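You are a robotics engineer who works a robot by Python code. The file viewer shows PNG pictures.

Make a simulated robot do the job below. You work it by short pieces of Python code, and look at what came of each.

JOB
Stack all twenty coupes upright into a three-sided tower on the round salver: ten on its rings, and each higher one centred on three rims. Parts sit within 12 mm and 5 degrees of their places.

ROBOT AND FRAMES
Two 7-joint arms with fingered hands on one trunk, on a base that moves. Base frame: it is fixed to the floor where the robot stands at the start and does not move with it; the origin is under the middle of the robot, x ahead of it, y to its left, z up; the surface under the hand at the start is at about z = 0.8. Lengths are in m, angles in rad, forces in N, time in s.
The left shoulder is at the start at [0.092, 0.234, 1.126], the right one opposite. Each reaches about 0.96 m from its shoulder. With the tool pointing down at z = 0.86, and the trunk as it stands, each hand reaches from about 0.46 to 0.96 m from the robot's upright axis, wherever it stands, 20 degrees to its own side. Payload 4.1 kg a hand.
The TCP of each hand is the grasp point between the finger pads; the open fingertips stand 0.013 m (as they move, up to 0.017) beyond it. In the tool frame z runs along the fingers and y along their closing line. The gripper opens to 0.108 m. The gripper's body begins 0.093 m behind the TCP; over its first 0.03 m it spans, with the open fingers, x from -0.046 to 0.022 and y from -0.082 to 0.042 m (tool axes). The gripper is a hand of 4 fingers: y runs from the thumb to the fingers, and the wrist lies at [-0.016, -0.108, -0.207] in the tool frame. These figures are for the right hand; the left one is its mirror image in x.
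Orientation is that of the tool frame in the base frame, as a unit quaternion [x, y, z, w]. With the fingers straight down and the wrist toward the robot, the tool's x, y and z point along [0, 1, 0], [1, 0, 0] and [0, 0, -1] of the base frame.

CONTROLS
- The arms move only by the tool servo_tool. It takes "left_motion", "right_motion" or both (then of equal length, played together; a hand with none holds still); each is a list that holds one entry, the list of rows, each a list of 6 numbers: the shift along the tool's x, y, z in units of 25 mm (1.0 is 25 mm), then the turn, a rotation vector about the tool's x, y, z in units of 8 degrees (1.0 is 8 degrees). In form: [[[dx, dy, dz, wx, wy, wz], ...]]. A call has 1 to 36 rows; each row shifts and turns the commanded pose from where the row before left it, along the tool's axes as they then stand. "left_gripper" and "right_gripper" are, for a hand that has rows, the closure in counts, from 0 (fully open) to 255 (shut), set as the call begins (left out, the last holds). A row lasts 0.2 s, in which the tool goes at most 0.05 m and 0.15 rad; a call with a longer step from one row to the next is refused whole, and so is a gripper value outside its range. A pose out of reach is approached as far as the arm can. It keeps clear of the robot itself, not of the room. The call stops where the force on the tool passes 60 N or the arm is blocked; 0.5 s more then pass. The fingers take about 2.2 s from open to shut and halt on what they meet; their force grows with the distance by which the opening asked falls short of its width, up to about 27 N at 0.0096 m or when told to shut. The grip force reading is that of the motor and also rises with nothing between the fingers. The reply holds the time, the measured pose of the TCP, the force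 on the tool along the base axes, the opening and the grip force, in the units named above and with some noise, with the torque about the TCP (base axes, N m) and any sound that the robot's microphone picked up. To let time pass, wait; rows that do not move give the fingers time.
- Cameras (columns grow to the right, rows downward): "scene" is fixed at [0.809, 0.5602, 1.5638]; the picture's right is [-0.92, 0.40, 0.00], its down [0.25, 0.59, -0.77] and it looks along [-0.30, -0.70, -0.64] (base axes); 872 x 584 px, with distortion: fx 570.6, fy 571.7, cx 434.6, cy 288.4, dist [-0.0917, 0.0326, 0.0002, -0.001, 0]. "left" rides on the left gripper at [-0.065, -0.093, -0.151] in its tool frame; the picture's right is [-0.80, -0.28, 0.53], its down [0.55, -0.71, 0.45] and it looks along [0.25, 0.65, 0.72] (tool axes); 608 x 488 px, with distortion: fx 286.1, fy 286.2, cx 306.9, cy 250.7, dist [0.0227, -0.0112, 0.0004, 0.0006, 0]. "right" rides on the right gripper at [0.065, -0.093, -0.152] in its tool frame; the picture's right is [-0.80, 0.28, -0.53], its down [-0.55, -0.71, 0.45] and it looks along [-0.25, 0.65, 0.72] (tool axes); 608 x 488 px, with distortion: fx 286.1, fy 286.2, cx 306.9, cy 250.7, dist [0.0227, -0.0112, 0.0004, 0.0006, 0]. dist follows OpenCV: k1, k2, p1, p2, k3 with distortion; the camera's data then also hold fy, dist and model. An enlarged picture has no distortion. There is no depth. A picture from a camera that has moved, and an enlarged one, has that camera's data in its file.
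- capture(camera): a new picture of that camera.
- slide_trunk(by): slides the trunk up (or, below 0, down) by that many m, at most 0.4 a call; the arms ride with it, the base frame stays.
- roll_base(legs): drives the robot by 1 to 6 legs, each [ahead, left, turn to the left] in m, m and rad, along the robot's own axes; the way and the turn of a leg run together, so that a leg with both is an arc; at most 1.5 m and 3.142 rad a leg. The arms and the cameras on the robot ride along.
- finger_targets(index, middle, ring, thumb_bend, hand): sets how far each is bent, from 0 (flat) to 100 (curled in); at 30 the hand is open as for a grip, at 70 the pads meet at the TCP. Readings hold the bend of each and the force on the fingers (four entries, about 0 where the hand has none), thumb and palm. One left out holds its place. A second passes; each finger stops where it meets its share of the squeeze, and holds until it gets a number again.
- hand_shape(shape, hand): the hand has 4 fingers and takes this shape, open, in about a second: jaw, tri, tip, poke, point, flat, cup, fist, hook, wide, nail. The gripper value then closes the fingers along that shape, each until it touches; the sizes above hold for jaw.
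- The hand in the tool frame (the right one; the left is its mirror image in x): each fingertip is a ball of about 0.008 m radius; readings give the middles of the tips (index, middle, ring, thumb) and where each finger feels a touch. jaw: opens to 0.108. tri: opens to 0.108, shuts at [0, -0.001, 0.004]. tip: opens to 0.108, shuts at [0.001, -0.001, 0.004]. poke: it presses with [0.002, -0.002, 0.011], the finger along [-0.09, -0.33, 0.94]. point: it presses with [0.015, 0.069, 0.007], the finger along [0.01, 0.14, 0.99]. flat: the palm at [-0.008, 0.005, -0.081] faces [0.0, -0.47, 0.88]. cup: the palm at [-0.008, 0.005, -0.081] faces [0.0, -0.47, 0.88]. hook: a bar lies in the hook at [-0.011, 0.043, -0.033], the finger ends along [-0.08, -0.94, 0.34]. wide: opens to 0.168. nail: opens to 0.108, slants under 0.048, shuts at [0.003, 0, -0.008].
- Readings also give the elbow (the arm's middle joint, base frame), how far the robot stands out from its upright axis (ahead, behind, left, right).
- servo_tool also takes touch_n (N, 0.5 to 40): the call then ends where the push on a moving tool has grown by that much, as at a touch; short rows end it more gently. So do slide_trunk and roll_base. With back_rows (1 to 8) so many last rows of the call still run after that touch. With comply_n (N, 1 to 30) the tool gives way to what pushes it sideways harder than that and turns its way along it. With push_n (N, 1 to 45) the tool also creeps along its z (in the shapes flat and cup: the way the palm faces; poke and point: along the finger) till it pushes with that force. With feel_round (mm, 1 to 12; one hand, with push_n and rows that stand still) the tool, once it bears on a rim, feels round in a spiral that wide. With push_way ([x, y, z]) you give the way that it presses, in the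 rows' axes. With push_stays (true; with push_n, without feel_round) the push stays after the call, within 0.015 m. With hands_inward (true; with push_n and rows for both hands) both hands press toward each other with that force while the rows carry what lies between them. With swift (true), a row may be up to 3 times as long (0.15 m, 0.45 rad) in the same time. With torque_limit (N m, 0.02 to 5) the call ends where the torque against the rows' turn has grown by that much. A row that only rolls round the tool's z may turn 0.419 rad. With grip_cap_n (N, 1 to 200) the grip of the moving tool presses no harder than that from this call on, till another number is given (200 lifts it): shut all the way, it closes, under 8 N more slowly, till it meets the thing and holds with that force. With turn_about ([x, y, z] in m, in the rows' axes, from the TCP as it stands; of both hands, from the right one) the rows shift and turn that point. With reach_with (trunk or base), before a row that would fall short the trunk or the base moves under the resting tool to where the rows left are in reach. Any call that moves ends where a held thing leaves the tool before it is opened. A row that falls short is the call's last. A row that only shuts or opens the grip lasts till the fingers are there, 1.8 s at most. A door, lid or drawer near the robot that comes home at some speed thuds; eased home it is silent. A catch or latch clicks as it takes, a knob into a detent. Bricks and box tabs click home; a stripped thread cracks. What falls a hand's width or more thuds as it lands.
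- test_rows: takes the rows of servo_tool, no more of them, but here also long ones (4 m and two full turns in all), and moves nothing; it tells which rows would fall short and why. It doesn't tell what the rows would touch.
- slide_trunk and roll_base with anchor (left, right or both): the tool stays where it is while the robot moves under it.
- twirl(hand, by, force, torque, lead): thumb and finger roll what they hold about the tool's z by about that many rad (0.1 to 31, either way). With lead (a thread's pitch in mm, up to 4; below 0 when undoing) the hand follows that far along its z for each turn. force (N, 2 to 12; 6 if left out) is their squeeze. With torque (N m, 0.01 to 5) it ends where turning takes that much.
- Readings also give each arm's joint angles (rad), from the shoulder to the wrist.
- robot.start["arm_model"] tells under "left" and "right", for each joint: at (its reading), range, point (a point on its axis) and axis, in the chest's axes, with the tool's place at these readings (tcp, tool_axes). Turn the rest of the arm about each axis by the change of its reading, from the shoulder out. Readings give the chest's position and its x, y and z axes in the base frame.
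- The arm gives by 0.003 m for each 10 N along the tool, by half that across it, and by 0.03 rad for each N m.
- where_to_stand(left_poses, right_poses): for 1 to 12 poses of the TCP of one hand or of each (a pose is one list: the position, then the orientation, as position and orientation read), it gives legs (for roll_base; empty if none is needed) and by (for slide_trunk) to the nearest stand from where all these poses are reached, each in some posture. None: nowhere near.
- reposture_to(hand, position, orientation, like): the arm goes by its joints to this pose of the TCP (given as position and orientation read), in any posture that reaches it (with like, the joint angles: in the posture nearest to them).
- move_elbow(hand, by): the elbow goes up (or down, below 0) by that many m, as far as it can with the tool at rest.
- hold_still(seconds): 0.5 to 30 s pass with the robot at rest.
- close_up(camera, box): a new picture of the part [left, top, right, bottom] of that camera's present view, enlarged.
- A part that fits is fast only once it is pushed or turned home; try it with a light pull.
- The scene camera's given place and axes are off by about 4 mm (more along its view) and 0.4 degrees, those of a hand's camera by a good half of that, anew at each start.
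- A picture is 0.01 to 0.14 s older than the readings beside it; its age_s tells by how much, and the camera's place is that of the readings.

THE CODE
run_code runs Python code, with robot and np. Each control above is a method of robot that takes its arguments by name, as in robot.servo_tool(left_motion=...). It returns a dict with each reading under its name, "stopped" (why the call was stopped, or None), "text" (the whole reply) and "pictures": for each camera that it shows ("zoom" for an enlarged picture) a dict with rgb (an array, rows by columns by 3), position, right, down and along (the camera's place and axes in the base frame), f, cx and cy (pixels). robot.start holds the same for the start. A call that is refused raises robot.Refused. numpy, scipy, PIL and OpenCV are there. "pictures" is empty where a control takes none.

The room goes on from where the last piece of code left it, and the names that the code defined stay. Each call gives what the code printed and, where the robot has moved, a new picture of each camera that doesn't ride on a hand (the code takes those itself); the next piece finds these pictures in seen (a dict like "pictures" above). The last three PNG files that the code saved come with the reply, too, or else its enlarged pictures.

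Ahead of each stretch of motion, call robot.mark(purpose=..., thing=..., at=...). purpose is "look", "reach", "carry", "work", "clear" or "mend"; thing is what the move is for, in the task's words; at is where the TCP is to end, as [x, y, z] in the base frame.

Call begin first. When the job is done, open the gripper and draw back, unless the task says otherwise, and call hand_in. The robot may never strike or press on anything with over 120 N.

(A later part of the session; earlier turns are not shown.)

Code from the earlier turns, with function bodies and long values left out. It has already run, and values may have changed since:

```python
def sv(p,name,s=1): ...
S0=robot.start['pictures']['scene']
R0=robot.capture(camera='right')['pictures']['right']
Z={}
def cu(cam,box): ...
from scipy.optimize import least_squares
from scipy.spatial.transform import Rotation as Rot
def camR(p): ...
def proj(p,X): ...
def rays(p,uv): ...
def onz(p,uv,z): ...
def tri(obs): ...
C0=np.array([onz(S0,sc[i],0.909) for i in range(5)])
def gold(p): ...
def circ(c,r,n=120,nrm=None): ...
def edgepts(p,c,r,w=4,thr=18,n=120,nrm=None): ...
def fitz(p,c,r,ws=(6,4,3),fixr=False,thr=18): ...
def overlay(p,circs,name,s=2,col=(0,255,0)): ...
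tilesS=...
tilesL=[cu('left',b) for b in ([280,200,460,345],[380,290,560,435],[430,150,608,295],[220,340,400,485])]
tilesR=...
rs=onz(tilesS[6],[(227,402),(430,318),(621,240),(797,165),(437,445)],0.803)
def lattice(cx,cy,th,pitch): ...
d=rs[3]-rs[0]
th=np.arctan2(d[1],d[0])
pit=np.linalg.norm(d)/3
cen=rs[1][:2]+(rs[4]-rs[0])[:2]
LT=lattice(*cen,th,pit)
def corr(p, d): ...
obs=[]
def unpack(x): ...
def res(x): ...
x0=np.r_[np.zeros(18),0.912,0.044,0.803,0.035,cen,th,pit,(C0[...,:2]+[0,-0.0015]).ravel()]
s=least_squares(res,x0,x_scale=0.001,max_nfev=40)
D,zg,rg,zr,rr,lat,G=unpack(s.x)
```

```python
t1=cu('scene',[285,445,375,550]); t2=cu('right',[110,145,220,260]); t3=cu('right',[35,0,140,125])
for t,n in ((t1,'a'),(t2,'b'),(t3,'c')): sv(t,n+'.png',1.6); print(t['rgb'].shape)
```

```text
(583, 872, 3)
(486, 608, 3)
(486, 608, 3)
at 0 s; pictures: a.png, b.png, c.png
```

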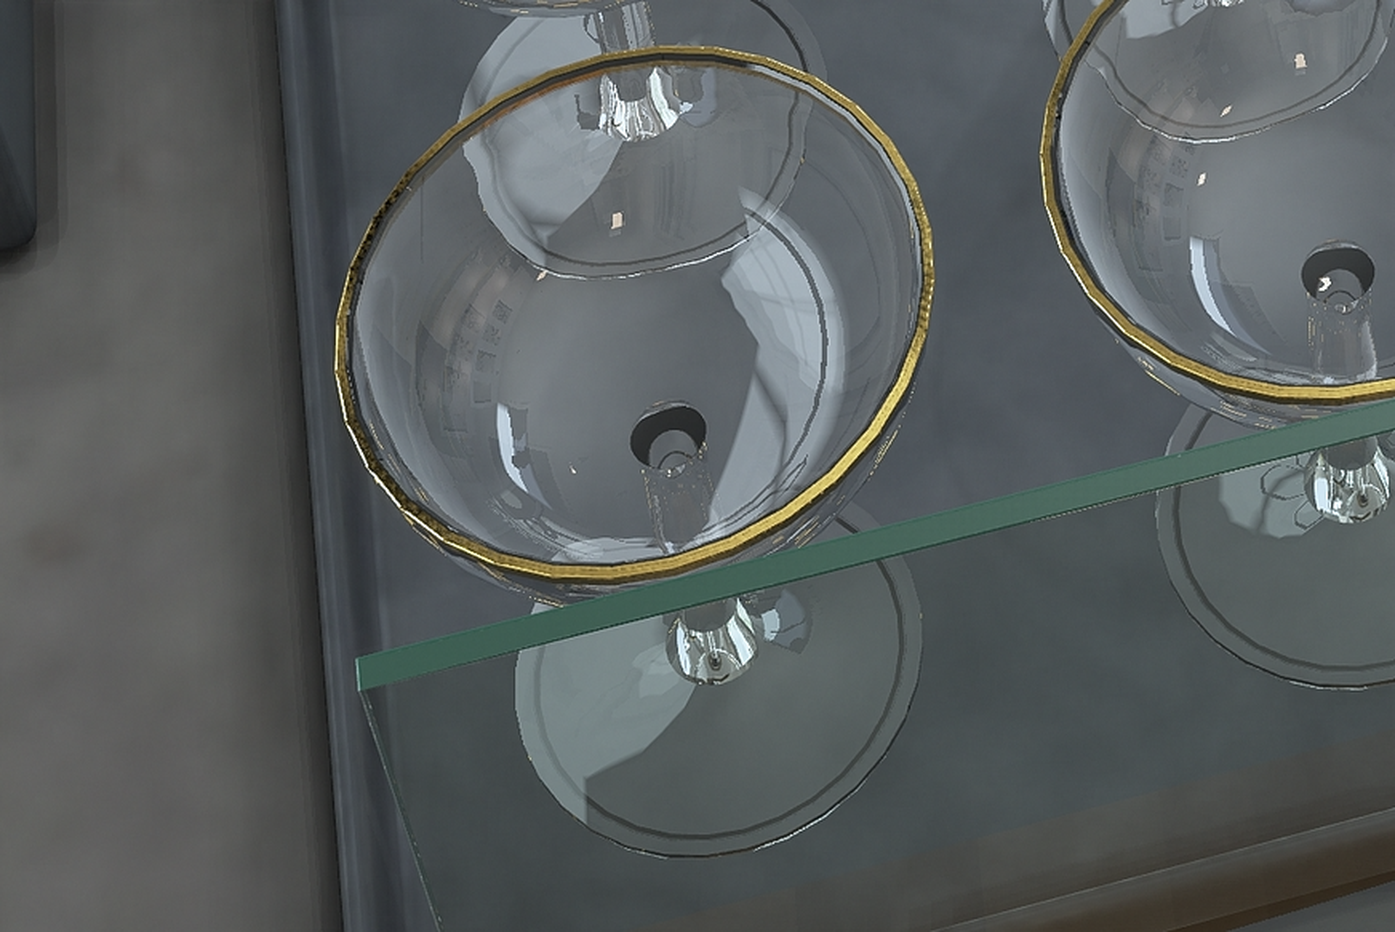

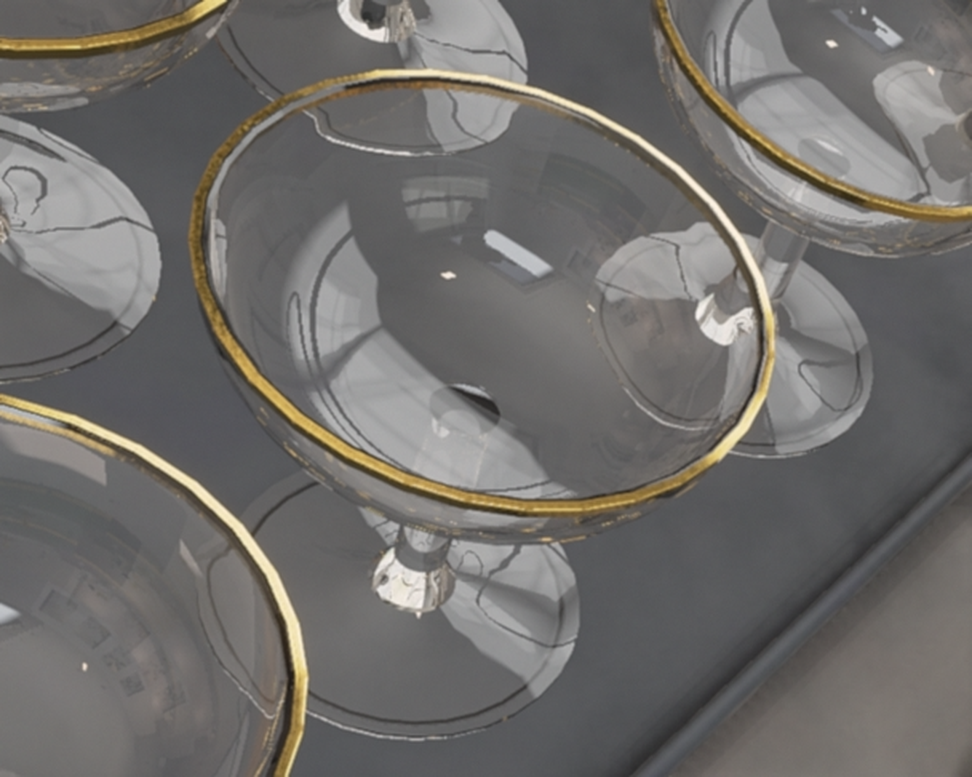

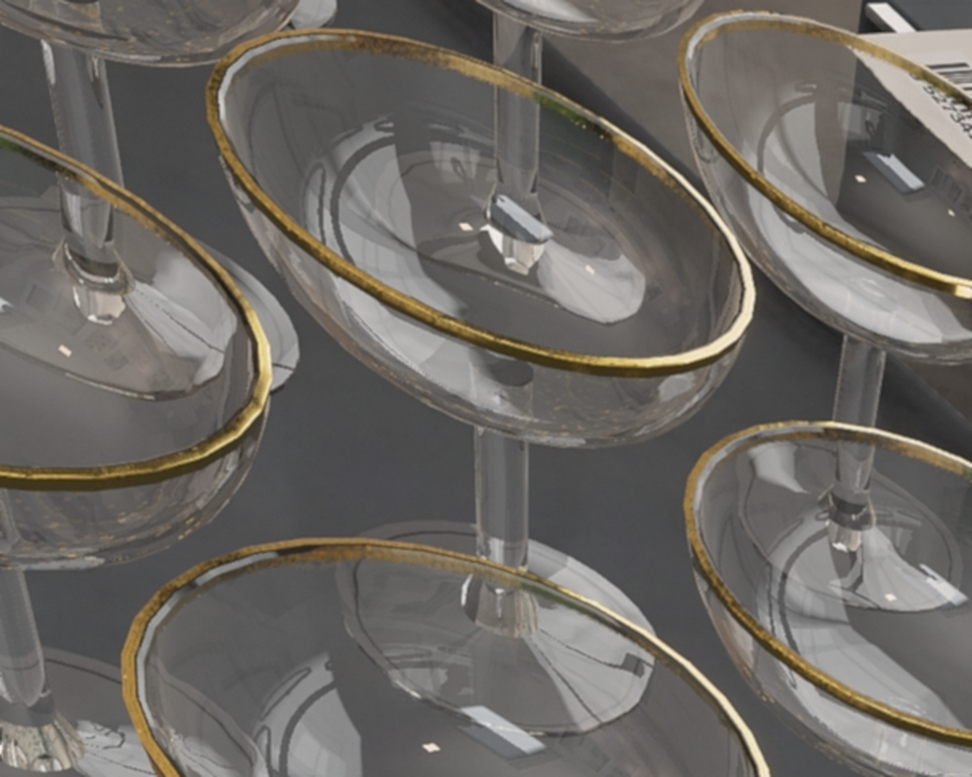

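```python
def u16(a): return (np.array(a,float)+.5)/1.6-.5
q1=corr(t1,D['S']);q2=corr(t2,D['R']);q3=corr(t3,D['R'])
def footfit(q,pts,c):
    f=lambda x: np.linalg.norm(onz(q,u16(pts),x[0])[:,:2]-c,axis=1)-x[1]
    s=least_squares(f,[0.81,0.033]); return s.x,s.fun
print(footfit(q1,[(515,700),(522,750),(585,825),(690,858),(790,835),(880,760),(922,620),(905,555)],G[0,0]))
print(footfit(q2,[(580,610),(545,692),(420,740),(310,715),(565,555),(245,510)],G[4,2]))
def axisz(q,uv,c):
    v=rays(q,u16(uv))[0]; o=q['position']; t=((c-o[:2])@v[:2])/(v[:2]@v[:2]); P=o+t*v; return P[2],np.linalg.norm(P[:2]-c)
print('bowl bottom',axisz(q1,(668,438),G[0,0]),axisz(q2,(465,408),G[4,2]),axisz(q3,(512,370),G[2,1]))
print('stem base',axisz(q1,(712,648),G[0,0]),axisz(q2,(413,580),G[4,2]),axisz(q3,(500,605),G[2,1]))
# silhouette constraints: for each z the max radius
sil=[(q3,G[2,1],[(215,150),(240,210),(280,280),(330,338),(400,390),(470,425),(550,445),(610,445),(680,425),(725,385),(745,340)]),(q2,G[4,2],[(205,330),(250,410),(300,465),(370,508),(450,535),(520,543),(600,533),(670,505)])]
for z in np.arange(0.914,0.87,-0.003):
    print(round(0.915-z,3),[round(float(np.linalg.norm(onz(q,u16(pts),z)[:,:2]-c,axis=1).min()),4) for q,c,pts in sil])
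print('outer rim',np.linalg.norm(onz(q1,u16([(335,370),(935,270),(690,45),(600,586)]),zg)[:,:2]-G[0,0],axis=1))
Sc=corr(S0,D['S'])
zb=corr(Z['b'],D['S'])
print('base block',onz(zb,[(527,396),(590,532),(0,530)],0.82),'glass bottom',onz(zb,[(607,447)],0.82))
for z in (0.95,1.0,1.05,1.1): print(z,onz(q1,u16([(358,675)]),z),onz(zb,[(570,232)],z))
print('table edge',onz(Sc,np.array([(1280,1150),(900,400),(365,347),(780,297),(250,1100)])/2,0.803))
print('tray',onz(Sc,np.array([(541,607),(590,1135),(1190,985)])/2,0.817))
print('salver',fitz(corr(tilesS[6],D['S']),np.r_[lat[:2],0.82],0.212,ws=(40,30,20),thr=10))
```

```text
(array([0.8096, 0.033 ]), array([-0.0003,  0.0002, -0.0003,  0.0001,  0.0002, -0.    , -0.0001,  0.0003]))
(array([0.8088, 0.0331]), array([ 0.    , -0.0002,  0.    ,  0.0002,  0.0001, -0.0001]))
bowl bottom (np.float64(0.8762080671362519), np.float64(1.961504391163006e-05)) (np.float64(0.8774103397635623), np.float64(1.6636063567423614e-05)) (np.float64(0.878311652586396), np.float64(0.0020306195117066276))
stem base (np.float64(0.8129585325125974), np.float64(0.0007223943914736664)) (np.float64(0.8149424377974094), np.float64(0.0003116893212078323)) (np.float64(0.815460459025684), np.float64(0.0003702320183561833))
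0.001 [0.0445, 0.0449]
0.004 [0.0436, 0.044]
0.007 [0.0433, 0.0432]
0.01 [0.0424, 0.0424]
0.013 [0.0414, 0.0414]
0.016 [0.0408, 0.0401]
0.019 [0.0394, 0.0388]
0.022 [0.0377, 0.0369]
0.025 [0.0357, 0.035]
0.028 [0.0324, 0.0331]
0.031 [0.0293, 0.0312]
0.034 [0.0256, 0.0293]
0.037 [0.0219, 0.0274]
0.04 [0.0182, 0.0255]
0.043 [0.0144, 0.0237]
outer rim [0.044  0.0442 0.044  0.0453]
base block [[0.4597 0.2662 0.82  ]
 [0.4731 0.3439 0.82  ]
 [0.7618 0.2186 0.82  ]] glass bottom [[0.436  0.3092 0.82  ]]
0.95 [[0.8295 0.1961 0.95  ]] [[0.4466 0.2493 0.95  ]]
1.0 [[0.8276 0.2256 1.    ]] [[0.4759 0.2744 1.    ]]
1.05 [[0.8256 0.255  1.05  ]] [[0.5052 0.2994 1.05  ]]
1.1 [[0.8237 0.2844 1.1   ]] [[0.5344 0.3245 1.1   ]]
table edge [[ 0.4289  0.37    0.803 ]
 [ 0.269  -0.5926  0.803 ]
 [ 0.8982 -1.0291  0.803 ]
 [ 0.3103 -0.9326  0.803 ]
 [ 1.059   0.0657  0.803 ]]
tray [[ 0.771  -0.3536  0.817 ]
 [ 0.8445  0.1843  0.817 ]
 [ 0.4204  0.2487  0.817 ]]
salver (array([ 0.5558, -0.5873,  0.82  ]), np.float64(0.21039141884013507), 45, np.float64(6.435660301795654e-05))
at 0 s; pictures: none, as the robot has not moved
```

```python
AM=robot.start['arm_model']
def fk(hand,q,chest=np.array([0.0032,-0.002,1.108])):
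    m=AM[hand]; R=np.eye(3); t=np.zeros(3); pts=[]
    for i in range(7):
        a=np.array(m['axis'][i]); a/=np.linalg.norm(a); p=np.array(m['point'][i])
        pts.append(R@p+t+chest)
        Ri=Rot.from_rotvec(a*(q[i]-m['at'][i])).as_matrix()
        t=t+R@(p-Ri@p); R=R@Ri
    return R@np.array(m['tcp'])+t+chest, R@np.array(m['tool_axes']).T, np.array(pts)
def Rd(deg):
    f=np.radians(deg); return np.array([[-np.sin(f),np.cos(f),0],[np.cos(f),np.sin(f),0],[0,0,-1.]]).T
def ik(hand,p,R,q0,dz=0,w=0.02):
    rg_=np.array(AM[hand]['range']); mid=rg_.mean(1); half=(rg_[:,1]-rg_[:,0])/2
    ch=np.array([0.0032,-0.002,1.108+dz])
    def f(q):
        P,RR,pts=fk(hand,q,ch)
        return np.r_[(P-p)*10,Rot.from_matrix(RR@R.T).as_rotvec()*3,w*((q-mid)/half)**3]
    s=least_squares(f,np.clip(q0,rg_[:,0]+1e-3,rg_[:,1]-1e-3),bounds=(rg_[:,0],rg_[:,1]))
    P,RR,pts=fk(hand,s.x,ch)
    return s.x,np.linalg.norm(P-p),np.min(half-abs(s.x-mid)),pts[3]
LT=lattice(*lat)
q0=np.array(AM['right']['at'])
tests=[(np.r_[G[0,0],0.91],37),(np.r_[G[0,3],0.91],37),(np.r_[G[4,0],0.91],37),(np.r_[G[4,3],0.91],37),(np.r_[G[4,3],1.04],37),(np.r_[G[2,3],1.04],37),
 (np.r_[LT[0,0],0.91],18),(np.r_[LT[0,0],0.91],-42),(np.r_[LT[3,0],0.91],18),(np.r_[LT[3,0],0.91],-42),(np.r_[LT[3,0],0.91],78),(np.r_[LT[0,3],0.91],18),(np.r_[LT[1,1],1.26],18),(np.r_[LT[1,1],1.26],-42)]
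for dz in (0,0.1,0.2,0.3):
    print('dz',dz)
    for p,a in tests:
        q,e,m,el=ik('right',p,Rd(a),q0,dz); print(p,a,q.round(2),round(e,4),round(m,2),el.round(2))
```

```text
dz 0
[0.7805 0.1336 0.91  ] 37 [ 1.6   0.28 -1.37  0.71 -1.57  0.87 -3.  ] 0.0051 0.0 [ 0.47 -0.19  1.14]
[0.4667 0.1774 0.91  ] 37 [-1.15  2.57  1.39  2.22 -1.78  0.5  -2.1 ] 0.2277 0.0 [ 0.3  -0.47  1.3 ]
[ 0.7223 -0.2848  0.91  ] 37 [ 1.45  1.22 -1.52  1.52 -1.57  0.68 -3.  ] 0.0309 0.0 [ 0.35 -0.52  1.19]
[ 0.4085 -0.241   0.91  ] 37 [-0.69  2.29  0.49  2.31 -1.66  0.33 -2.61] 0.0 0.21 [ 0.18 -0.53  1.32]
[ 0.4085 -0.241   1.04  ] 37 [-0.46  2.06  0.67  2.24 -1.19  0.78 -2.97] 0.0 0.03 [ 0.12 -0.57  1.29]
[ 0.4375 -0.0317  1.04  ] 37 [-1.12  2.57  1.56  2.13 -1.52  0.87 -2.31] 0.024 0.0 [ 0.29 -0.46  1.31]
[ 0.7106 -0.622   0.91  ] 18 [ 1.39  1.53 -1.69  1.35 -1.57  0.51 -3.  ] 0.0642 0.0 [ 0.24 -0.58  1.2 ]
[ 0.7106 -0.622   0.91  ] -42 [ 1.33  1.38 -1.47  1.02 -1.76  0.95 -2.34] 0.0 0.66 [ 0.29 -0.56  1.18]
[ 0.4491 -0.7069  0.91  ] 18 [-1.15  1.74  0.79  1.72 -1.74  0.51 -3.  ] 0.0766 0.0 [ 0.03 -0.61  1.2 ]
[ 0.4491 -0.7069  0.91  ] -42 [-0.55  1.55  0.57  1.57 -1.92  1.08 -2.49] 0.0 0.51 [ 0.03 -0.62  1.12]
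[ 0.4491 -0.7069  0.91  ] 78 [-1.15  2.42  0.06  0.92 -2.86 -1.47 -2.27] 0.0269 0.0 [ 0.25 -0.53  1.27]
[ 0.5063 -0.4381  0.91  ] 18 [ 0.14  1.73 -0.24  1.93 -1.57  0.79 -3.  ] 0.0094 0.0 [ 0.11 -0.62  1.17]
[ 0.5553 -0.589   1.26  ] 18 [-1.15  2.01  1.68  1.38 -1.41  1.36 -3.  ] 0.0833 0.0 [ 0.13 -0.58  1.27]
[ 0.5553 -0.589   1.26  ] -42 [-0.43  2.28  0.63  1.08 -1.35  1.4  -2.57] 0.0 0.28 [ 0.15 -0.52  1.35]
dz 0.1
[0.7805 0.1336 0.91  ] 37 [ 1.49  0.22 -1.48  0.66 -1.57  0.72 -3.  ] 0.0073 0.0 [ 0.47 -0.18  1.18]
[0.4667 0.1774 0.91  ] 37 [-1.15  2.57  1.26  2.27 -1.99  0.42 -1.95] 0.2735 0.0 [ 0.3  -0.47  1.4 ]
[ 0.7223 -0.2848  0.91  ] 37 [ 1.44  1.14 -1.76  1.46 -1.57  0.43 -3.  ] 0.0268 0.0 [ 0.37 -0.5   1.27]
[ 0.4085 -0.241   0.91  ] 37 [ 0.97  1.56 -1.27  2.38 -2.15  0.68 -2.47] 0.0 0.13 [ 0.21 -0.6   1.25]
[ 0.4085 -0.241   1.04  ] 37 [-0.63  2.2   0.52  2.3  -1.49  0.44 -2.79] 0.0 0.21 [ 0.16 -0.55  1.41]
[ 0.4375 -0.0317  1.04  ] 37 [-1.15  2.57  1.35  2.23 -1.79  0.67 -2.14] 0.0496 0.0 [ 0.3  -0.47  1.4 ]
[ 0.7106 -0.622   0.91  ] 18 [ 1.3   1.44 -1.81  1.27 -1.57  0.3  -3.  ] 0.0598 0.0 [ 0.27 -0.57  1.27]
[ 0.7106 -0.622   0.91  ] -42 [ 1.19  1.3  -1.49  0.97 -1.8   0.8  -2.26] 0.0 0.74 [ 0.31 -0.55  1.23]
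[ 0.4491 -0.7069  0.91  ] 18 [-1.15  2.2   0.21  1.28 -2.86 -0.63 -1.58] 0.006 0.0 [ 0.18 -0.57  1.35]
[ 0.4491 -0.7069  0.91  ] -42 [ 0.23  1.9  -0.84  1.57 -1.81  0.5  -2.16] 0.0 0.66 [ 0.1  -0.61  1.32]
[ 0.4491 -0.7069  0.91  ] 78 [-1.15  2.4   0.05  1.16 -2.86 -1.17 -2.37] 0.06 0.0 [ 0.24 -0.54  1.37]
[ 0.5063 -0.4381  0.91  ] 18 [ 1.35  1.74 -1.89  1.9  -1.58  0.31 -3.  ] 0.0033 0.0 [ 0.17 -0.6   1.31]
[ 0.5553 -0.589   1.26  ] 18 [ 0.59  1.65  0.    1.55 -1.57  1.46 -3.  ] 0.0731 0.0 [ 0.15 -0.61  1.28]
[ 0.5553 -0.589   1.26  ] -42 [-0.38  2.18  0.47  1.34 -1.42  1.23 -2.41] 0.0 0.38 [ 0.14 -0.55  1.42]
dz 0.2
[0.7805 0.1336 0.91  ] 37 [ 1.38  0.13 -1.58  0.55 -1.57  0.56 -3.  ] 0.0159 0.0 [ 0.46 -0.16  1.23]
[0.4667 0.1774 0.91  ] 37 [-1.15  2.57  1.14  2.31 -2.23  0.37 -1.77] 0.3296 0.0 [ 0.3  -0.47  1.5 ]
[ 0.7223 -0.2848  0.91  ] 37 [ 1.36  1.01 -1.91  1.34 -1.57  0.23 -3.  ] 0.0255 0.0 [ 0.39 -0.47  1.32]
[ 0.4085 -0.241   0.91  ] 37 [ 0.67  1.39 -1.18  2.26 -2.41  0.66 -2.45] 0.0 0.25 [ 0.22 -0.59  1.27]
[ 0.4085 -0.241   1.04  ] 37 [ 1.07  1.61 -1.3   2.4  -2.05  0.68 -2.51] 0.0 0.12 [ 0.2  -0.6   1.38]
[ 0.4375 -0.0317  1.04  ] 37 [-1.15  2.57  1.14  2.29 -2.09  0.5  -1.93] 0.0963 0.0 [ 0.3  -0.47  1.5 ]
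[ 0.7106 -0.622   0.91  ] 18 [ 1.17  1.31 -1.86  1.15 -1.57  0.14 -3.  ] 0.0596 0.0 [ 0.3  -0.56  1.32]
[ 0.7106 -0.622   0.91  ] -42 [ 1.07  1.16 -1.52  0.82 -1.8   0.64 -2.24] 0.0 0.76 [ 0.33 -0.53  1.28]
[ 0.4491 -0.7069  0.91  ] 18 [ 1.33  1.56 -2.39  1.17 -2.76 -0.61 -1.79] 0.0 0.1 [ 0.22 -0.59  1.38]
[ 0.4491 -0.7069  0.91  ] -42 [ 0.39  1.72 -1.08  1.48 -2.09  0.45 -1.95] 0.0 0.78 [ 0.12 -0.62  1.35]
[ 0.4491 -0.7069  0.91  ] 78 [-1.15  2.36  0.06  1.36 -2.86 -0.91 -2.45] 0.1103 0.0 [ 0.23 -0.54  1.46]
[ 0.5063 -0.4381  0.91  ] 18 [ 1.4   1.52 -2.15  1.78 -2.12  0.1  -2.4 ] 0.0 0.42 [ 0.24 -0.58  1.39]
[ 0.5553 -0.589   1.26  ] 18 [ 0.26  1.71  0.01  1.65 -1.57  1.15 -3.  ] 0.0626 0.0 [ 0.12 -0.61  1.38]
[ 0.5553 -0.589   1.26  ] -42 [-0.44  2.15  0.35  1.5  -1.49  1.03 -2.25] 0.0 0.41 [ 0.14 -0.56  1.51]
dz 0.3
[0.7805 0.1336 0.91  ] 37 [ 1.26  0.03 -1.68  0.41 -1.57  0.41 -3.  ] 0.0349 0.0 [ 0.43 -0.14  1.28]
[0.4667 0.1774 0.91  ] 37 [ 1.34  0.12 -1.77  1.5  -2.57  0.92 -1.65] 0.0 0.3 [ 0.45 -0.17  1.31]
[ 0.7223 -0.2848  0.91  ] 37 [ 1.24  0.86 -1.99  1.16 -1.57  0.08 -3.  ] 0.0283 0.0 [ 0.41 -0.44  1.36]
[ 0.4085 -0.241   0.91  ] 37 [ 0.49  1.23 -1.16  2.06 -2.58  0.58 -2.49] 0.0 0.28 [ 0.21 -0.58  1.29]
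[ 0.4085 -0.241   1.04  ] 37 [ 0.75  1.44 -1.19  2.3  -2.34  0.67 -2.45] 0.0 0.21 [ 0.22 -0.6   1.39]
[ 0.4375 -0.0317  1.04  ] 37 [-1.15  2.57  0.97  2.33 -2.41  0.41 -1.69] 0.1593 0.0 [ 0.3  -0.47  1.59]
[ 0.7106 -0.622   0.91  ] 18 [ 1.03  1.16 -1.87  0.98 -1.57  0.01 -3.  ] 0.0656 0.0 [ 0.32 -0.54  1.36]
[ 0.7106 -0.622   0.91  ] -42 [ 0.92  0.94 -1.46  0.5  -1.69  0.5  -2.41] 0.0 0.46 [ 0.35 -0.49  1.29]
[ 0.4491 -0.7069  0.91  ] 18 [ 0.96  1.36 -2.18  0.9  -2.56 -0.68 -1.94] 0.0 0.3 [ 0.25 -0.58  1.38]
[ 0.4491 -0.7069  0.91  ] -42 [ 0.29  1.5  -1.    1.31 -2.28  0.42 -1.88] 0.0 0.59 [ 0.14 -0.62  1.37]
[ 0.4491 -0.7069  0.91  ] 78 [ 0.81  0.99 -2.21  0.12 -2.86 -1.54 -2.39] 0.016 0.0 [ 0.3  -0.52  1.27]
[ 0.5063 -0.4381  0.91  ] 18 [ 0.89  1.39 -1.67  1.61 -2.28  0.12 -2.4 ] 0.0 0.59 [ 0.24 -0.59  1.39]
[ 0.5553 -0.589   1.26  ] 18 [ 1.2   1.87 -1.39  1.75 -1.55  0.66 -3.  ] 0.0516 0.0 [ 0.12 -0.6   1.53]
[ 0.5553 -0.589   1.26  ] -42 [ 1.09  1.8  -1.14  1.67 -1.86  1.11 -2.1 ] 0.0 0.77 [ 0.14 -0.6   1.52]
at 0 s; pictures: none, as the robot has not moved
```

```python
import time
t0=time.time()
locs={'g00':np.r_[G[0,0],0.91],'g00h':np.r_[G[0,0],1.04],'g03':np.r_[G[0,3],0.91],'g03h':np.r_[G[0,3],1.04],'g40':np.r_[G[4,0],0.91],'g43':np.r_[G[4,3],0.91],'g43h':np.r_[G[4,3],1.04],'g23h':np.r_[G[2,3],1.04],'r00':np.r_[LT[0,0],0.91],'r30':np.r_[LT[3,0],0.91],'r03':np.r_[LT[0,3],0.91],'top':np.r_[LT[1,1],1.26]}
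qs=np.array([1.0,1.2,-1.2,1.6,-1.9,0.9,-2.0])
for dz in (0.1,0.2):
    print('dz',dz)
    for k,p in locs.items():
        row=[]
        q=qs
        for a in (-143,-102,-72,-53,-42,-12,18,37):
            q,e,m,el=ik('right',p,Rd(a),qs+[0,0,0,0,0,0,-np.radians(a+42)*0.7],dz); row.append(f"{a}:{'X' if e>0.001 else round(m,2)}(z{el[2]:.2f})")
        print(k,' '.join(row))
print(time.time()-t0)
```

```text
dz 0.1
g00 -143:X(z1.18) -102:X(z1.20) -72:X(z1.20) -53:X(z1.20) -42:X(z1.20) -12:0.39(z1.20) 18:0.46(z1.20) 37:X(z1.18)
g00h -143:X(z1.24) -102:X(z1.27) -72:X(z1.27) -53:X(z1.27) -42:X(z1.27) -12:0.5(z1.28) 18:0.42(z1.28) 37:X(z1.25)
g03 -143:0.25(z1.22) -102:0.21(z1.25) -72:0.24(z1.29) -53:0.29(z1.30) -42:0.32(z1.31) -12:0.44(z1.32) 18:0.58(z1.31) 37:0.68(z1.29)
g03h -143:0.18(z1.32) -102:0.2(z1.36) -72:0.35(z1.39) -53:0.42(z1.41) -42:0.46(z1.41) -12:0.59(z1.42) 18:0.73(z1.40) 37:0.72(z1.38)
g40 -143:0.01(z1.18) -102:0.4(z1.25) -72:0.59(z1.27) -53:0.73(z1.27) -42:0.81(z1.27) -12:0.81(z1.26) 18:0.13(z1.22) 37:X(z1.27)
g43 -143:0.47(z1.29) -102:0.43(z1.32) -72:0.26(z1.34) -53:0.14(z1.34) -42:0.08(z1.33) -12:X(z1.09) 18:0.04(z1.16) 37:0.13(z1.25)
g43h -143:0.34(z1.38) -102:0.36(z1.42) -72:0.2(z1.44) -53:0.09(z1.43) -42:0.03(z1.42) -12:X(z1.15) 18:0.03(z1.26) 37:0.13(z1.26)
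g23h -143:0.4(z1.38) -102:0.42(z1.43) -72:0.49(z1.45) -53:0.52(z1.46) -42:0.45(z1.46) -12:0.29(z1.45) 18:0.2(z1.39) 37:0.22(z1.35)
r00 -143:X(z1.20) -102:0.45(z1.21) -72:0.83(z1.24) -53:0.92(z1.24) -42:0.74(z1.23) -12:X(z1.20) 18:X(z1.27) 37:X(z1.18)
r30 -143:0.42(z1.27) -102:0.68(z1.28) -72:0.75(z1.29) -53:0.69(z1.31) -42:0.66(z1.32) -12:X(z1.25) 18:X(z1.35) 37:X(z1.36)
r03 -143:0.36(z1.29) -102:0.43(z1.30) -72:0.53(z1.29) -53:0.44(z1.28) -42:0.42(z1.27) -12:0.47(z1.26) 18:X(z1.31) 37:X(z1.36)
top -143:0.0(z1.46) -102:0.11(z1.43) -72:0.28(z1.39) -53:0.42(z1.37) -42:0.52(z1.36) -12:0.0(z1.34) 18:X(z1.28) 37:X(z1.25)
dz 0.2
g00 -143:X(z1.25) -102:X(z1.25) -72:X(z1.25) -53:X(z1.25) -42:X(z1.24) -12:X(z1.24) 18:0.31(z1.23) 37:X(z1.23)
g00h -143:X(z1.29) -102:X(z1.32) -72:X(z1.32) -53:X(z1.31) -42:X(z1.31) -12:0.43(z1.32) 18:0.46(z1.32) 37:X(z1.30)
g03 -143:0.13(z1.23) -102:0.1(z1.26) -72:0.15(z1.29) -53:0.2(z1.30) -42:0.23(z1.31) -12:0.34(z1.33) 18:0.49(z1.32) 37:0.47(z1.30)
g03h -143:0.25(z1.35) -102:0.24(z1.38) -72:0.27(z1.41) -53:0.32(z1.43) -42:0.35(z1.44) -12:0.47(z1.45) 18:0.62(z1.44) 37:0.71(z1.41)
g40 -143:X(z1.21) -102:0.47(z1.27) -72:0.68(z1.30) -53:0.79(z1.31) -42:0.72(z1.31) -12:0.67(z1.30) 18:0.12(z1.28) 37:X(z1.32)
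g43 -143:0.53(z1.31) -102:0.51(z1.33) -72:0.39(z1.34) -53:0.28(z1.35) -42:0.22(z1.34) -12:0.08(z1.25) 18:0.17(z1.19) 37:0.25(z1.27)
g43h -143:0.44(z1.41) -102:0.4(z1.45) -72:0.23(z1.46) -53:0.11(z1.47) -42:0.05(z1.46) -12:X(z1.21) 18:0.03(z1.28) 37:0.12(z1.38)
g23h -143:0.48(z1.40) -102:0.49(z1.45) -72:0.55(z1.47) -53:0.56(z1.48) -42:0.49(z1.48) -12:0.31(z1.48) 18:0.2(z1.41) 37:0.21(z1.35)
r00 -143:X(z1.22) -102:0.06(z1.23) -72:0.66(z1.27) -53:0.77(z1.28) -42:0.76(z1.28) -12:X(z1.25) 18:X(z1.32) 37:X(z1.23)
r30 -143:0.56(z1.31) -102:0.82(z1.33) -72:0.67(z1.34) -53:0.68(z1.34) -42:0.78(z1.35) -12:X(z1.32) 18:0.1(z1.38) 37:0.06(z1.35)
r03 -143:0.45(z1.32) -102:0.53(z1.33) -72:0.62(z1.33) -53:0.45(z1.32) -42:0.38(z1.31) -12:0.44(z1.29) 18:0.42(z1.39) 37:0.05(z1.42)
top -143:0.03(z1.50) -102:0.22(z1.49) -72:0.41(z1.46) -53:0.59(z1.45) -42:0.71(z1.44) -12:0.06(z1.40) 18:X(z1.38) 37:X(z1.45)
34.9165735244751
at 0 s; pictures: none, as the robot has not moved
```

```python
from scipy.spatial.transform import Slerp
ST=robot.start
def upd(r):
    global ST
    ST=r; return r
def pose(hand='right',r=None):
    r=r or ST
    return np.array(r[hand+'_position'],float),Rot.from_quat(r[hand+'_orientation']).as_matrix()
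def yawof(R): return np.degrees(np.arctan2(R[1,1],R[0,1]))
def torows(poses):
    rows=[]
    for (p0,R0_),(p1,R1) in zip(poses[:-1],poses[1:]):
        rows.append([float(v) for v in np.r_[R0_.T@(p1-p0)/0.025,Rot.from_matrix(R0_.T@R1).as_rotvec()/np.radians(8)]])
    return rows
def curve(pts,rad):
    pts=[np.array(p,float) for p in pts]; out=[pts[0]]
    if np.isscalar(rad): rad=[rad]*(len(pts)-2)
    for i in range(1,len(pts)-1):
        a,b,c=pts[i-1],pts[i],pts[i+1]
        ri=rad[i-1]; ra,rc=(ri,ri) if np.isscalar(ri) else ri
        la,lc=np.linalg.norm(a-b),np.linalg.norm(c-b)
        ra=min(ra,la*(1 if i==1 else .5)); rc=min(rc,lc*(1 if i==len(pts)-2 else .5))
        s=b+(a-b)/la*ra; e=b+(c-b)/lc*rc
        for t in np.linspace(0,1,25): out.append((1-t)**2*s+2*t*(1-t)*b+t*t*e)
    out.append(pts[-1]); out=np.array(out)
    d=np.r_[0,np.cumsum(np.linalg.norm(np.diff(out,axis=0),axis=1))]
    s=np.linspace(0,d[-1],400)
    return np.c_[[np.interp(s,d,out[:,k]) for k in range(3)]].T,s
def plan(pts,Ra,Rb,rad=0.05,vmax=0.045,acc=0.012,v0=0.003,v1=0.003,rot=(0.0,1.0),accend=None):
    P,s=curve(pts,rad)
    h=np.r_[0,np.cumsum(np.linalg.norm(np.diff(P[:,:2],axis=0),axis=1))]
    u=h/h[-1] if h[-1]>0.03 else s/s[-1]
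    u=np.clip((u-rot[0])/(rot[1]-rot[0]),0,1); u=0.5*u+0.5*u*u*(3-2*u)
    rv=Rot.from_matrix(Ra.T@Rb).as_rotvec(); ang=np.linalg.norm(rv); ds=s[1]
    v=np.minimum(vmax,0.13/np.maximum(np.gradient(u,s)*ang,1e-6))
    T=np.gradient(P,s,axis=0); k=np.linalg.norm(np.gradient(T,s,axis=0),axis=1)
    v=np.minimum(v,np.sqrt(1.6*acc/np.maximum(k,1e-6)))
    v[0]=v0;v[-1]=v1; ae=accend or acc
    for i in range(1,len(v)): v[i]=min(v[i],np.sqrt(v[i-1]**2+2*acc*ds))
    for i in range(len(v)-2,-1,-1): v[i]=min(v[i],np.sqrt(v[i+1]**2+2*ae*ds))
    t=np.r_[0,np.cumsum(2*ds/(v[1:]+v[:-1]))]; n=int(np.ceil(t[-1])); tt=np.linspace(0,t[-1],n+1)
    return [(np.array([np.interp(x,t,P[:,k]) for k in range(3)]),Ra@Rot.from_rotvec(rv*np.interp(x,t,u)).as_matrix()) for x in tt]
def brief(r,hand='right'):
    p,R=pose(hand,r)
    print('t',r['time'],'stop',r['stopped'],'p',p,'yaw %.1f'%yawof(R),'zax',R[:2,2],'F',r[hand+'_contact_force'],'open',r[hand+'_opening'],'gf',r[hand+'_gripper_force'],'ff',r[hand+'_finger forces'],'elb',r[hand+'_elbow'],'q',r[hand+'_joint angles'],'chest z',r['chest position'][2], [ (k,r[k]) for k in r if 'sound' in k])
robot.mark(purpose='clear',thing='left arm away from the coupes and the glass screen',at=[0.674,-0.015,1.178])
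r=upd(robot.slide_trunk(by=0.12)); print(r['text'])
p,R=pose('left')
pl=plan([p,[0.55,0.2,1.23],[0.36,0.43,1.22]],R,Rd(35),rad=0.15)
print(len(pl)); print(robot.test_rows(left_motion=[torows(pl)])['text'])
```

```text
time: 2.0
left_position: [0.6755, -0.0166, 1.1776]
left_orientation: [0.707, 0.707, 0.001, -0.001]
left_contact_force: [0.1, -0.1, -0.3]
left_wrist_torque: [-0.01, -0.02, 0.0]
left_opening: 0.1076
left_gripper_force: 0.1
left_shape: jaw
left_bend: [30.0, 30.0, 30.0, 30.0]
left_finger forces: [0.0, 0.0, 0.0, 0.0, 0.0, 0.0]
left_fingertips: [[-0.0089, 0.061, 0.0041], [0.0101, 0.0608, 0.0043], [0.028, 0.0618, -0.0001], [0.0075, -0.0606, 0.0022]]
left_joint angles: [1.443, 0.51, -0.897, 1.785, 0.915, -1.836, 1.326]
left_elbow: [0.4718, 0.2946, 1.2318]
right_position: [0.3929, -0.404, 1.165]
right_orientation: [0.708, 0.707, 0.001, -0.003]
right_contact_force: [0.8, -0.3, -0.2]
right_wrist_torque: [0.04, 0.0, -0.04]
right_opening: 0.1076
right_gripper_force: 0.1
right_shape: jaw
right_bend: [30.0, 30.0, 30.0, 30.0]
right_finger forces: [0.1, 0.0, 0.0, 0.0, 0.0, 0.1]
right_fingertips: [[0.0094, 0.0615, 0.0044], [-0.0106, 0.0622, 0.0034], [-0.0281, 0.0619, -0.0004], [-0.0068, -0.061, 0.0019]]
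right_joint angles: [-0.229, 1.529, 0.813, 2.218, -1.585, 1.52, -2.576]
right_elbow: [0.0627, -0.6232, 1.2317]
trunk travel left (down, up): [-0.735, 0.205]
robot x, y, heading: [-0.0007, 0.0005, 0.005]
stands out: [0.757, 0.289, 0.359, 0.696]
chest position: [0.0039, -0.0016, 1.225]
chest axes: [[1.0, 0.0, -0.0035], [0.0, 1.0, 0.002], [0.0035, -0.002, 1.0]]
17
left hand would fall short: row 10, 11, 12, 13, 14, 15, 16 (row 10: joint 4, 6 at its end (1 is at the shoulder); short by 0.018 m and 0.017 rad; another posture of the arm reaches the last pose; with reach_with the robot looks for a place from which the rows are in reach)
left fingertips at the last pose, as now bent (base frame): [[0.413, 0.46, 1.216], [0.402, 0.476, 1.216], [0.392, 0.491, 1.22], [0.303, 0.403, 1.218]]
at 2 s; pictures: scene
```

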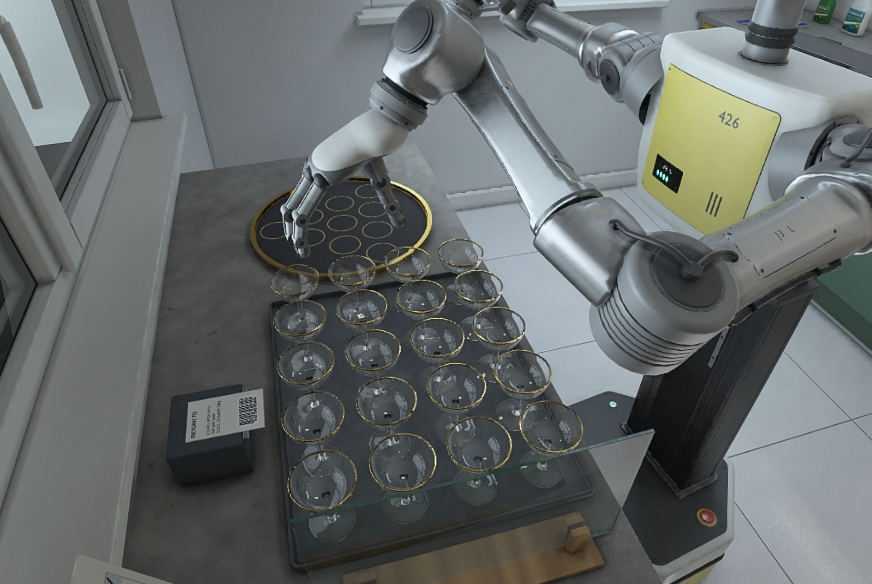

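```python
L1=robot.capture(camera='left')['pictures']['left']; R1=robot.capture(camera='right')['pictures']['right']
tilesL+=[cu('left',b) for b in ([280,200,460,345],[380,290,560,435],[430,150,608,295],[220,340,400,485],[430,343,608,488])]
tilesR+=[cu('right',b) for b in ([0,150,180,295],[100,100,280,245],[20,30,200,175],[100,220,280,365],[210,260,390,405],[260,343,440,488])]
tilesS+=[cu('scene',b) for b in ([290,170,430,265],[260,235,400,330],[370,225,510,320],[490,380,620,470])]
sv(L1,'a.png',1.5);sv(R1,'b.png',1.5)
p,R=pose('left')
for tgt,yaw in (([0.45,0.48,1.17],35),([0.45,0.48,1.17],60),([0.42,0.52,1.17],70),([0.5,0.42,1.17],50)):
    pl=plan([p,[0.64,0.25,1.175],tgt],R,Rd(yaw),rad=0.2)
    print(tgt,yaw,len(pl),robot.test_rows(left_motion=[torows(pl)])['text'])
Sc=corr(seen['scene'],D['S'])
print(onz(Sc,[(654,430)],1.05),onz(Sc,[(654,430)],1.03))
```

```text
[0.45, 0.48, 1.17] 35 17 every row is in reach
left fingertips at the last pose, as now bent (base frame): [[0.502, 0.51, 1.166], [0.491, 0.525, 1.166], [0.482, 0.541, 1.17], [0.393, 0.453, 1.168]]
[0.45, 0.48, 1.17] 60 17 every row is in reach
left fingertips at the last pose, as now bent (base frame): [[0.486, 0.531, 1.166], [0.469, 0.54, 1.166], [0.454, 0.55, 1.17], [0.411, 0.433, 1.168]]
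[0.42, 0.52, 1.17] 70 18 every row is in reach
left fingertips at the last pose, as now bent (base frame): [[0.446, 0.577, 1.166], [0.429, 0.583, 1.166], [0.412, 0.59, 1.17], [0.39, 0.467, 1.168]]
[0.5, 0.42, 1.17] 50 15 every row is in reach
left fingertips at the last pose, as now bent (base frame): [[0.543, 0.464, 1.166], [0.529, 0.476, 1.166], [0.516, 0.488, 1.17], [0.453, 0.38, 1.168]]
[[0.4366 0.3087 1.05  ]] [[0.4222 0.299  1.03  ]]
at 2 s; pictures: scene, a.png, b.png
```

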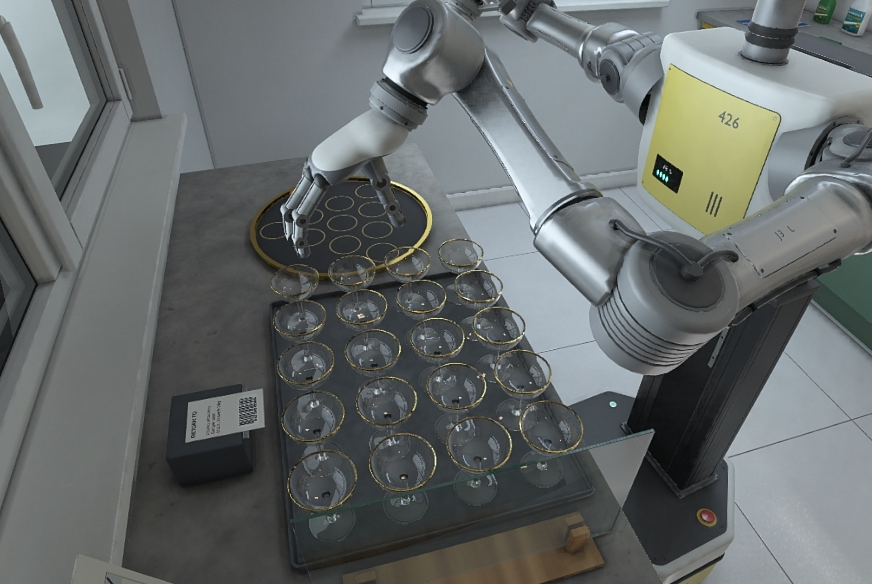

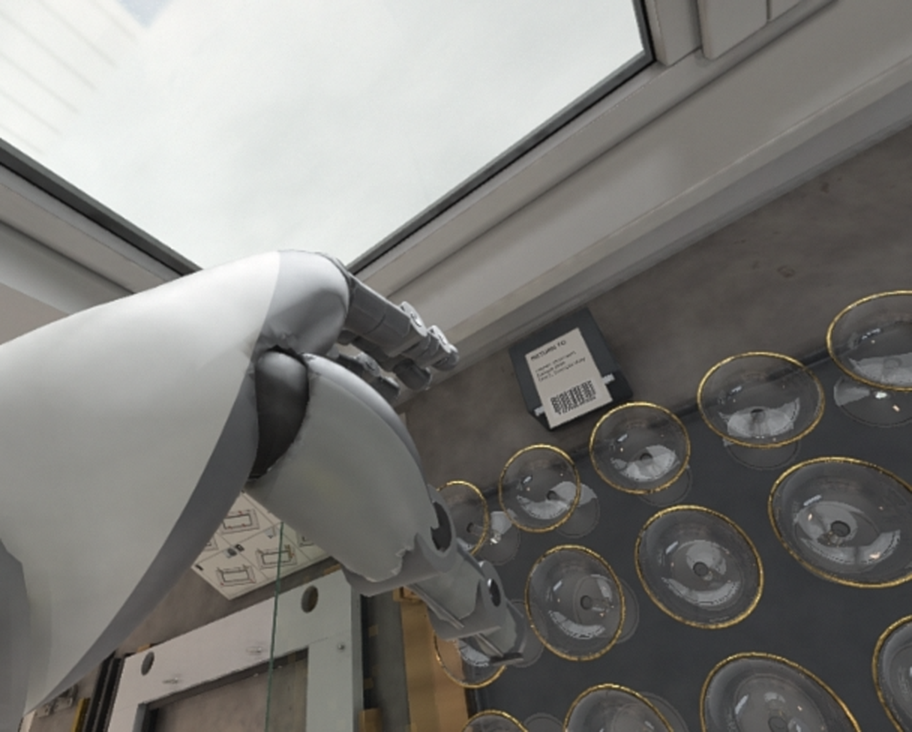

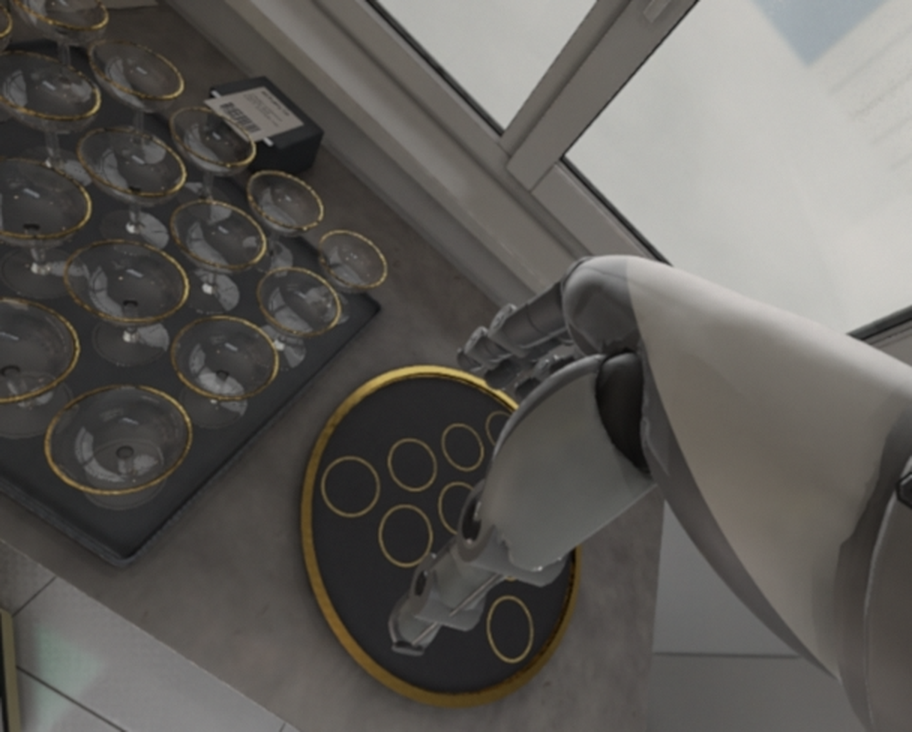

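```python
def collect(cam,t,items,minn=50):
    out=[]; k=t['f']/(570 if cam=='S' else 286); q=corr(t,D[cam]); H,W=t['rgb'].shape[:2]
    for key,c,r in items:
        if (np.array(c)-q['position'])@q['along']<0.05: continue
        uv=proj(q,circ(c,r,12))
        if ((uv[:,0]>0)&(uv[:,0]<W)&(uv[:,1]>0)&(uv[:,1]<H)).sum()<5: continue
        f=fitz(q,c,r,ws=(5*k,3.5*k,2.5*k),thr=25)
        if f and f[2]>minn and abs(f[1]-r)<0.002 and f[3]<0.0004:
            out.append((cam,t,key,edgepts(q,f[0],f[1],2.5*k,25)))
    return out
items=[(('g',i,j),np.r_[G[i,j],zg],rg) for i in range(5) for j in range(4)]+[(('r',)+ij,np.r_[c,zr],rr) for ij,c in LT.items()]
obs=[]
for cam,tiles in (('S',tilesS),('L',tilesL),('R',tilesR)):
    for t in tiles: obs+=collect(cam,t,items)
print(len(obs))
x0=np.r_[D['S'],D['L'],D['R'],zg,rg,zr,rr,lat,G.ravel()]
s=least_squares(res,x0,x_scale=0.001,max_nfev=25)
D,zg,rg,zr,rr,lat,G=unpack(s.x); LT=lattice(*lat)
print(s.cost,len(s.fun));print(D);print(zg,rg,zr,rr,lat);print(G.reshape(5,8))
print(np.sqrt(np.diag(np.linalg.inv(s.jac.T@s.jac)))[:30])
robot.mark(purpose='reach',thing='first coupe',at=[float(G[4,0][0]),float(G[4,0][1]),0.91])
r=upd(robot.hand_shape(shape='tri',hand='right')); print(r['text'])
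sv(robot.capture(camera='right')['pictures']['right'],'a.png',1.5)
```

```text
126
506.5607082130842 5823
{'S': array([ 0.0009,  0.0032, -0.012 ,  0.0031, -0.0017, -0.0004]), 'L': array([-0.0023, -0.0005,  0.0047,  0.0059,  0.0071, -0.0037]), 'R': array([ 0.0023,  0.0036, -0.0033, -0.002 ,  0.0056, -0.009 ])}
0.9085939500295379 0.044109844832388785 0.8020031713134184 0.035471135519559965 [ 0.5588 -0.5983 -2.8268  0.0935]
[[ 0.7876  0.139   0.6809  0.1537  0.5742  0.1685  0.4676  0.1833]
 [ 0.7728  0.0321  0.666   0.0468  0.5595  0.0618  0.4529  0.0765]
 [ 0.7581 -0.0745  0.6514 -0.0598  0.5448 -0.0449  0.4381 -0.0301]
 [ 0.7434 -0.1812  0.6367 -0.1663  0.53   -0.1516  0.4234 -0.1366]
 [ 0.7286 -0.2879  0.622  -0.2731  0.5154 -0.258   0.4086 -0.2434]]
[0.0019 0.0015 0.0015 0.0002 0.0015 0.0012 0.0013 0.0012 0.0017 0.0012 0.0011 0.0014 0.0013 0.0013 0.0018 0.001  0.0009 0.0014 0.0015 0.     0.0015 0.
 0.0018 0.0013 0.0019 0.0001 0.0015 0.0014 0.0015 0.0013]
time: 2.9
left_position: [0.6752, -0.0164, 1.1781]
left_orientation: [0.707, 0.707, 0.001, -0.001]
left_contact_force: [-0.3, 0.2, 0.1]
left_wrist_torque: [-0.01, -0.03, 0.0]
left_opening: 0.1076
left_gripper_force: 0.1
left_shape: jaw
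left_bend: [30.0, 30.0, 30.0, 30.0]
left_finger forces: [0.0, 0.0, 0.0, 0.1, 0.0, 0.0]
left_fingertips: [[-0.0089, 0.061, 0.0041], [0.0101, 0.0608, 0.0043], [0.028, 0.0618, -0.0001], [0.0075, -0.0606, 0.0022]]
left_joint angles: [1.443, 0.51, -0.895, 1.785, 0.916, -1.838, 1.326]
left_elbow: [0.4718, 0.2946, 1.2318]
right_position: [0.3927, -0.4039, 1.1654]
right_orientation: [0.708, 0.707, 0.001, -0.001]
right_contact_force: [-0.4, -0.8, 0.1]
right_wrist_torque: [0.01, 0.01, 0.0]
right_opening: 0.1053
right_gripper_force: 0.1
right_shape: tri
right_bend: [30.0, 30.0, 93.0, 31.0]
right_finger forces: [0.0, 0.0, 0.1, 0.1, 0.0, 0.0]
right_fingertips: [[0.0107, 0.0606, 0.0045], [-0.0106, 0.0622, 0.0034], [-0.0264, -0.0085, -0.0558], [-0.0068, -0.061, 0.0019]]
right_joint angles: [-0.229, 1.529, 0.815, 2.218, -1.583, 1.52, -2.574]
right_elbow: [0.0627, -0.6232, 1.2317]
trunk travel left (down, up): [-0.735, 0.205]
robot x, y, heading: [-0.0007, 0.0005, 0.005]
stands out: [0.756, 0.289, 0.359, 0.696]
chest position: [0.0037, -0.0015, 1.225]
chest axes: [[1.0, 0.0, -0.0033], [0.0, 1.0, 0.0019], [0.0033, -0.0019, 1.0]]
at 3 s; pictures: scene, a.png
```

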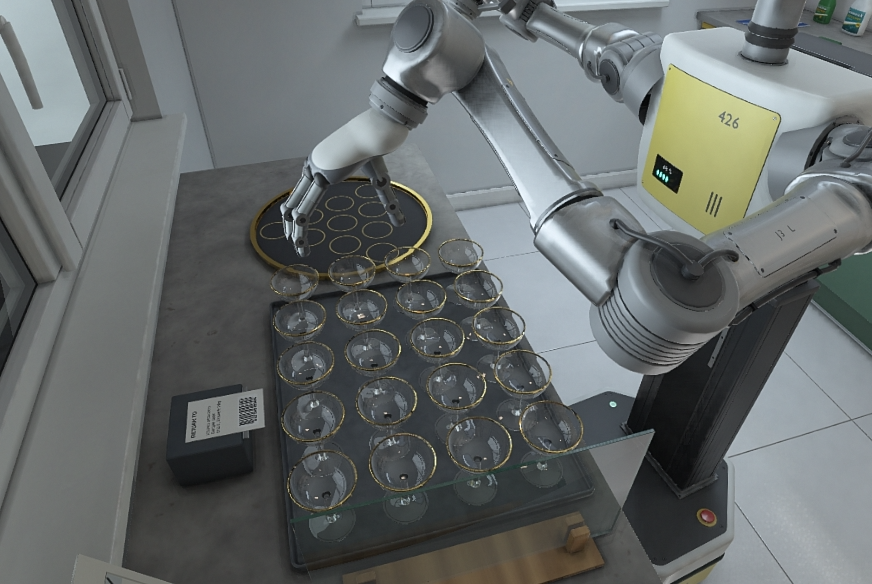

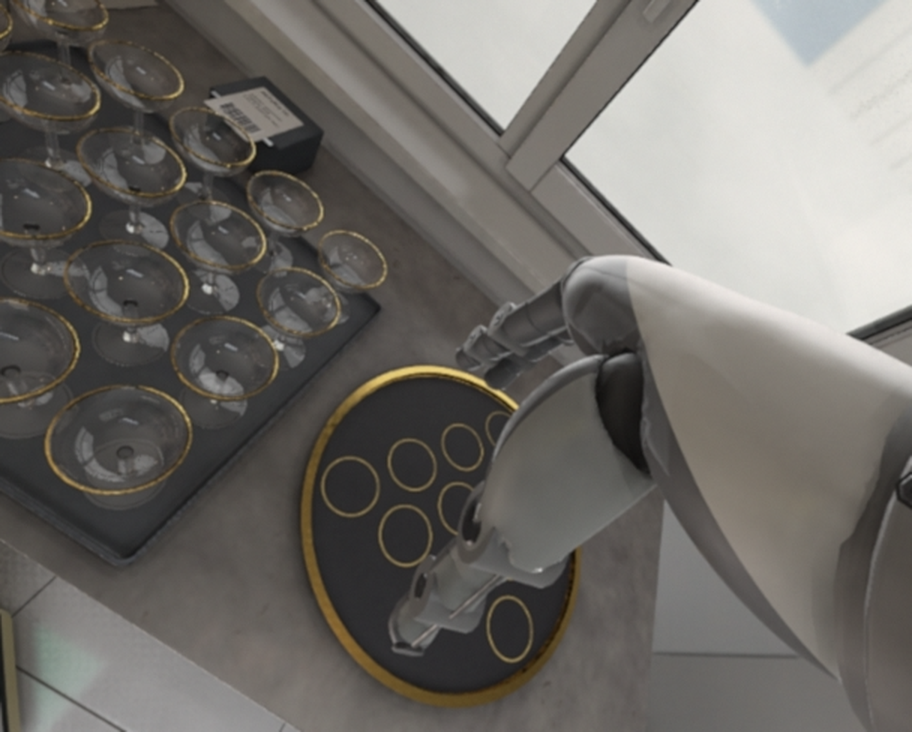

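```python
p,R=pose('left'); pl=plan([p,[0.64,0.25,1.175],[0.45,0.48,1.17]],R,Rd(55),rad=0.2)
p,R=pose('right'); tgt=np.array([0.7255,-0.2865,0.965])
pr=plan([p,[0.7255,-0.2865,1.06],tgt],R,Rd(-53),rad=[(0.2,0.08)])
rl,rr_=torows(pl),torows(pr); n=max(len(rl),len(rr_))
rl+=[[0.]*6]*(n-len(rl)); rr_+=[[0.]*6]*(n-len(rr_))
t=robot.test_rows(left_motion=[rl],right_motion=[rr_])['text']; print(n,t)
assert 'short' not in t
robot.mark(purpose='reach',thing='first coupe (left arm goes out of the way)',at=tgt.tolist())
r=upd(robot.servo_tool(left_motion=[rl],right_motion=[rr_])); brief(r); brief(r,'left'); print(r['pictures'].keys())
R2=robot.capture(camera='right')['pictures']['right']; sv(R2,'a.png',1.5)
```

```text
16 every row is in reach
left fingertips at the last pose, as now bent (base frame): [[0.49, 0.527, 1.165], [0.474, 0.538, 1.165], [0.46, 0.549, 1.169], [0.407, 0.436, 1.168]]
right fingertips at the last pose, as now bent (base frame): [[0.768, -0.327, 0.962], [0.752, -0.34, 0.962], [0.697, -0.295, 1.023], [0.681, -0.24, 0.964]]
t 7.7 stop None p [ 0.7221 -0.285   0.9651] yaw -52.9 zax [ 0.0019 -0.0057] F [0.9, -1.0, -0.5] open 0.1053 gf 0.1 ff [0.0, 0.0, 0.0, 0.0, 0.0, 0.1] elb [0.4067, -0.4483, 1.1929] q [1.189, 0.881, -1.007, 1.421, -2.375, 1.689, -1.548] chest z 1.2273 []
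t 7.7 stop None p [0.4476 0.4814 1.1709] yaw 55.0 zax [ 0.0001 -0.0063] F [-0.7, 0.2, 0.3] open 0.1076 gf 0.0 ff [0.0, 0.0, 0.0, 0.0, 0.1, 0.1] elb [0.083, 0.5943, 1.38] q [1.189, 1.977, -0.99, 2.499, 1.328, -1.59, 1.836] chest z 1.2273 []
dict_keys([])
at 8 s; pictures: scene, a.png
```

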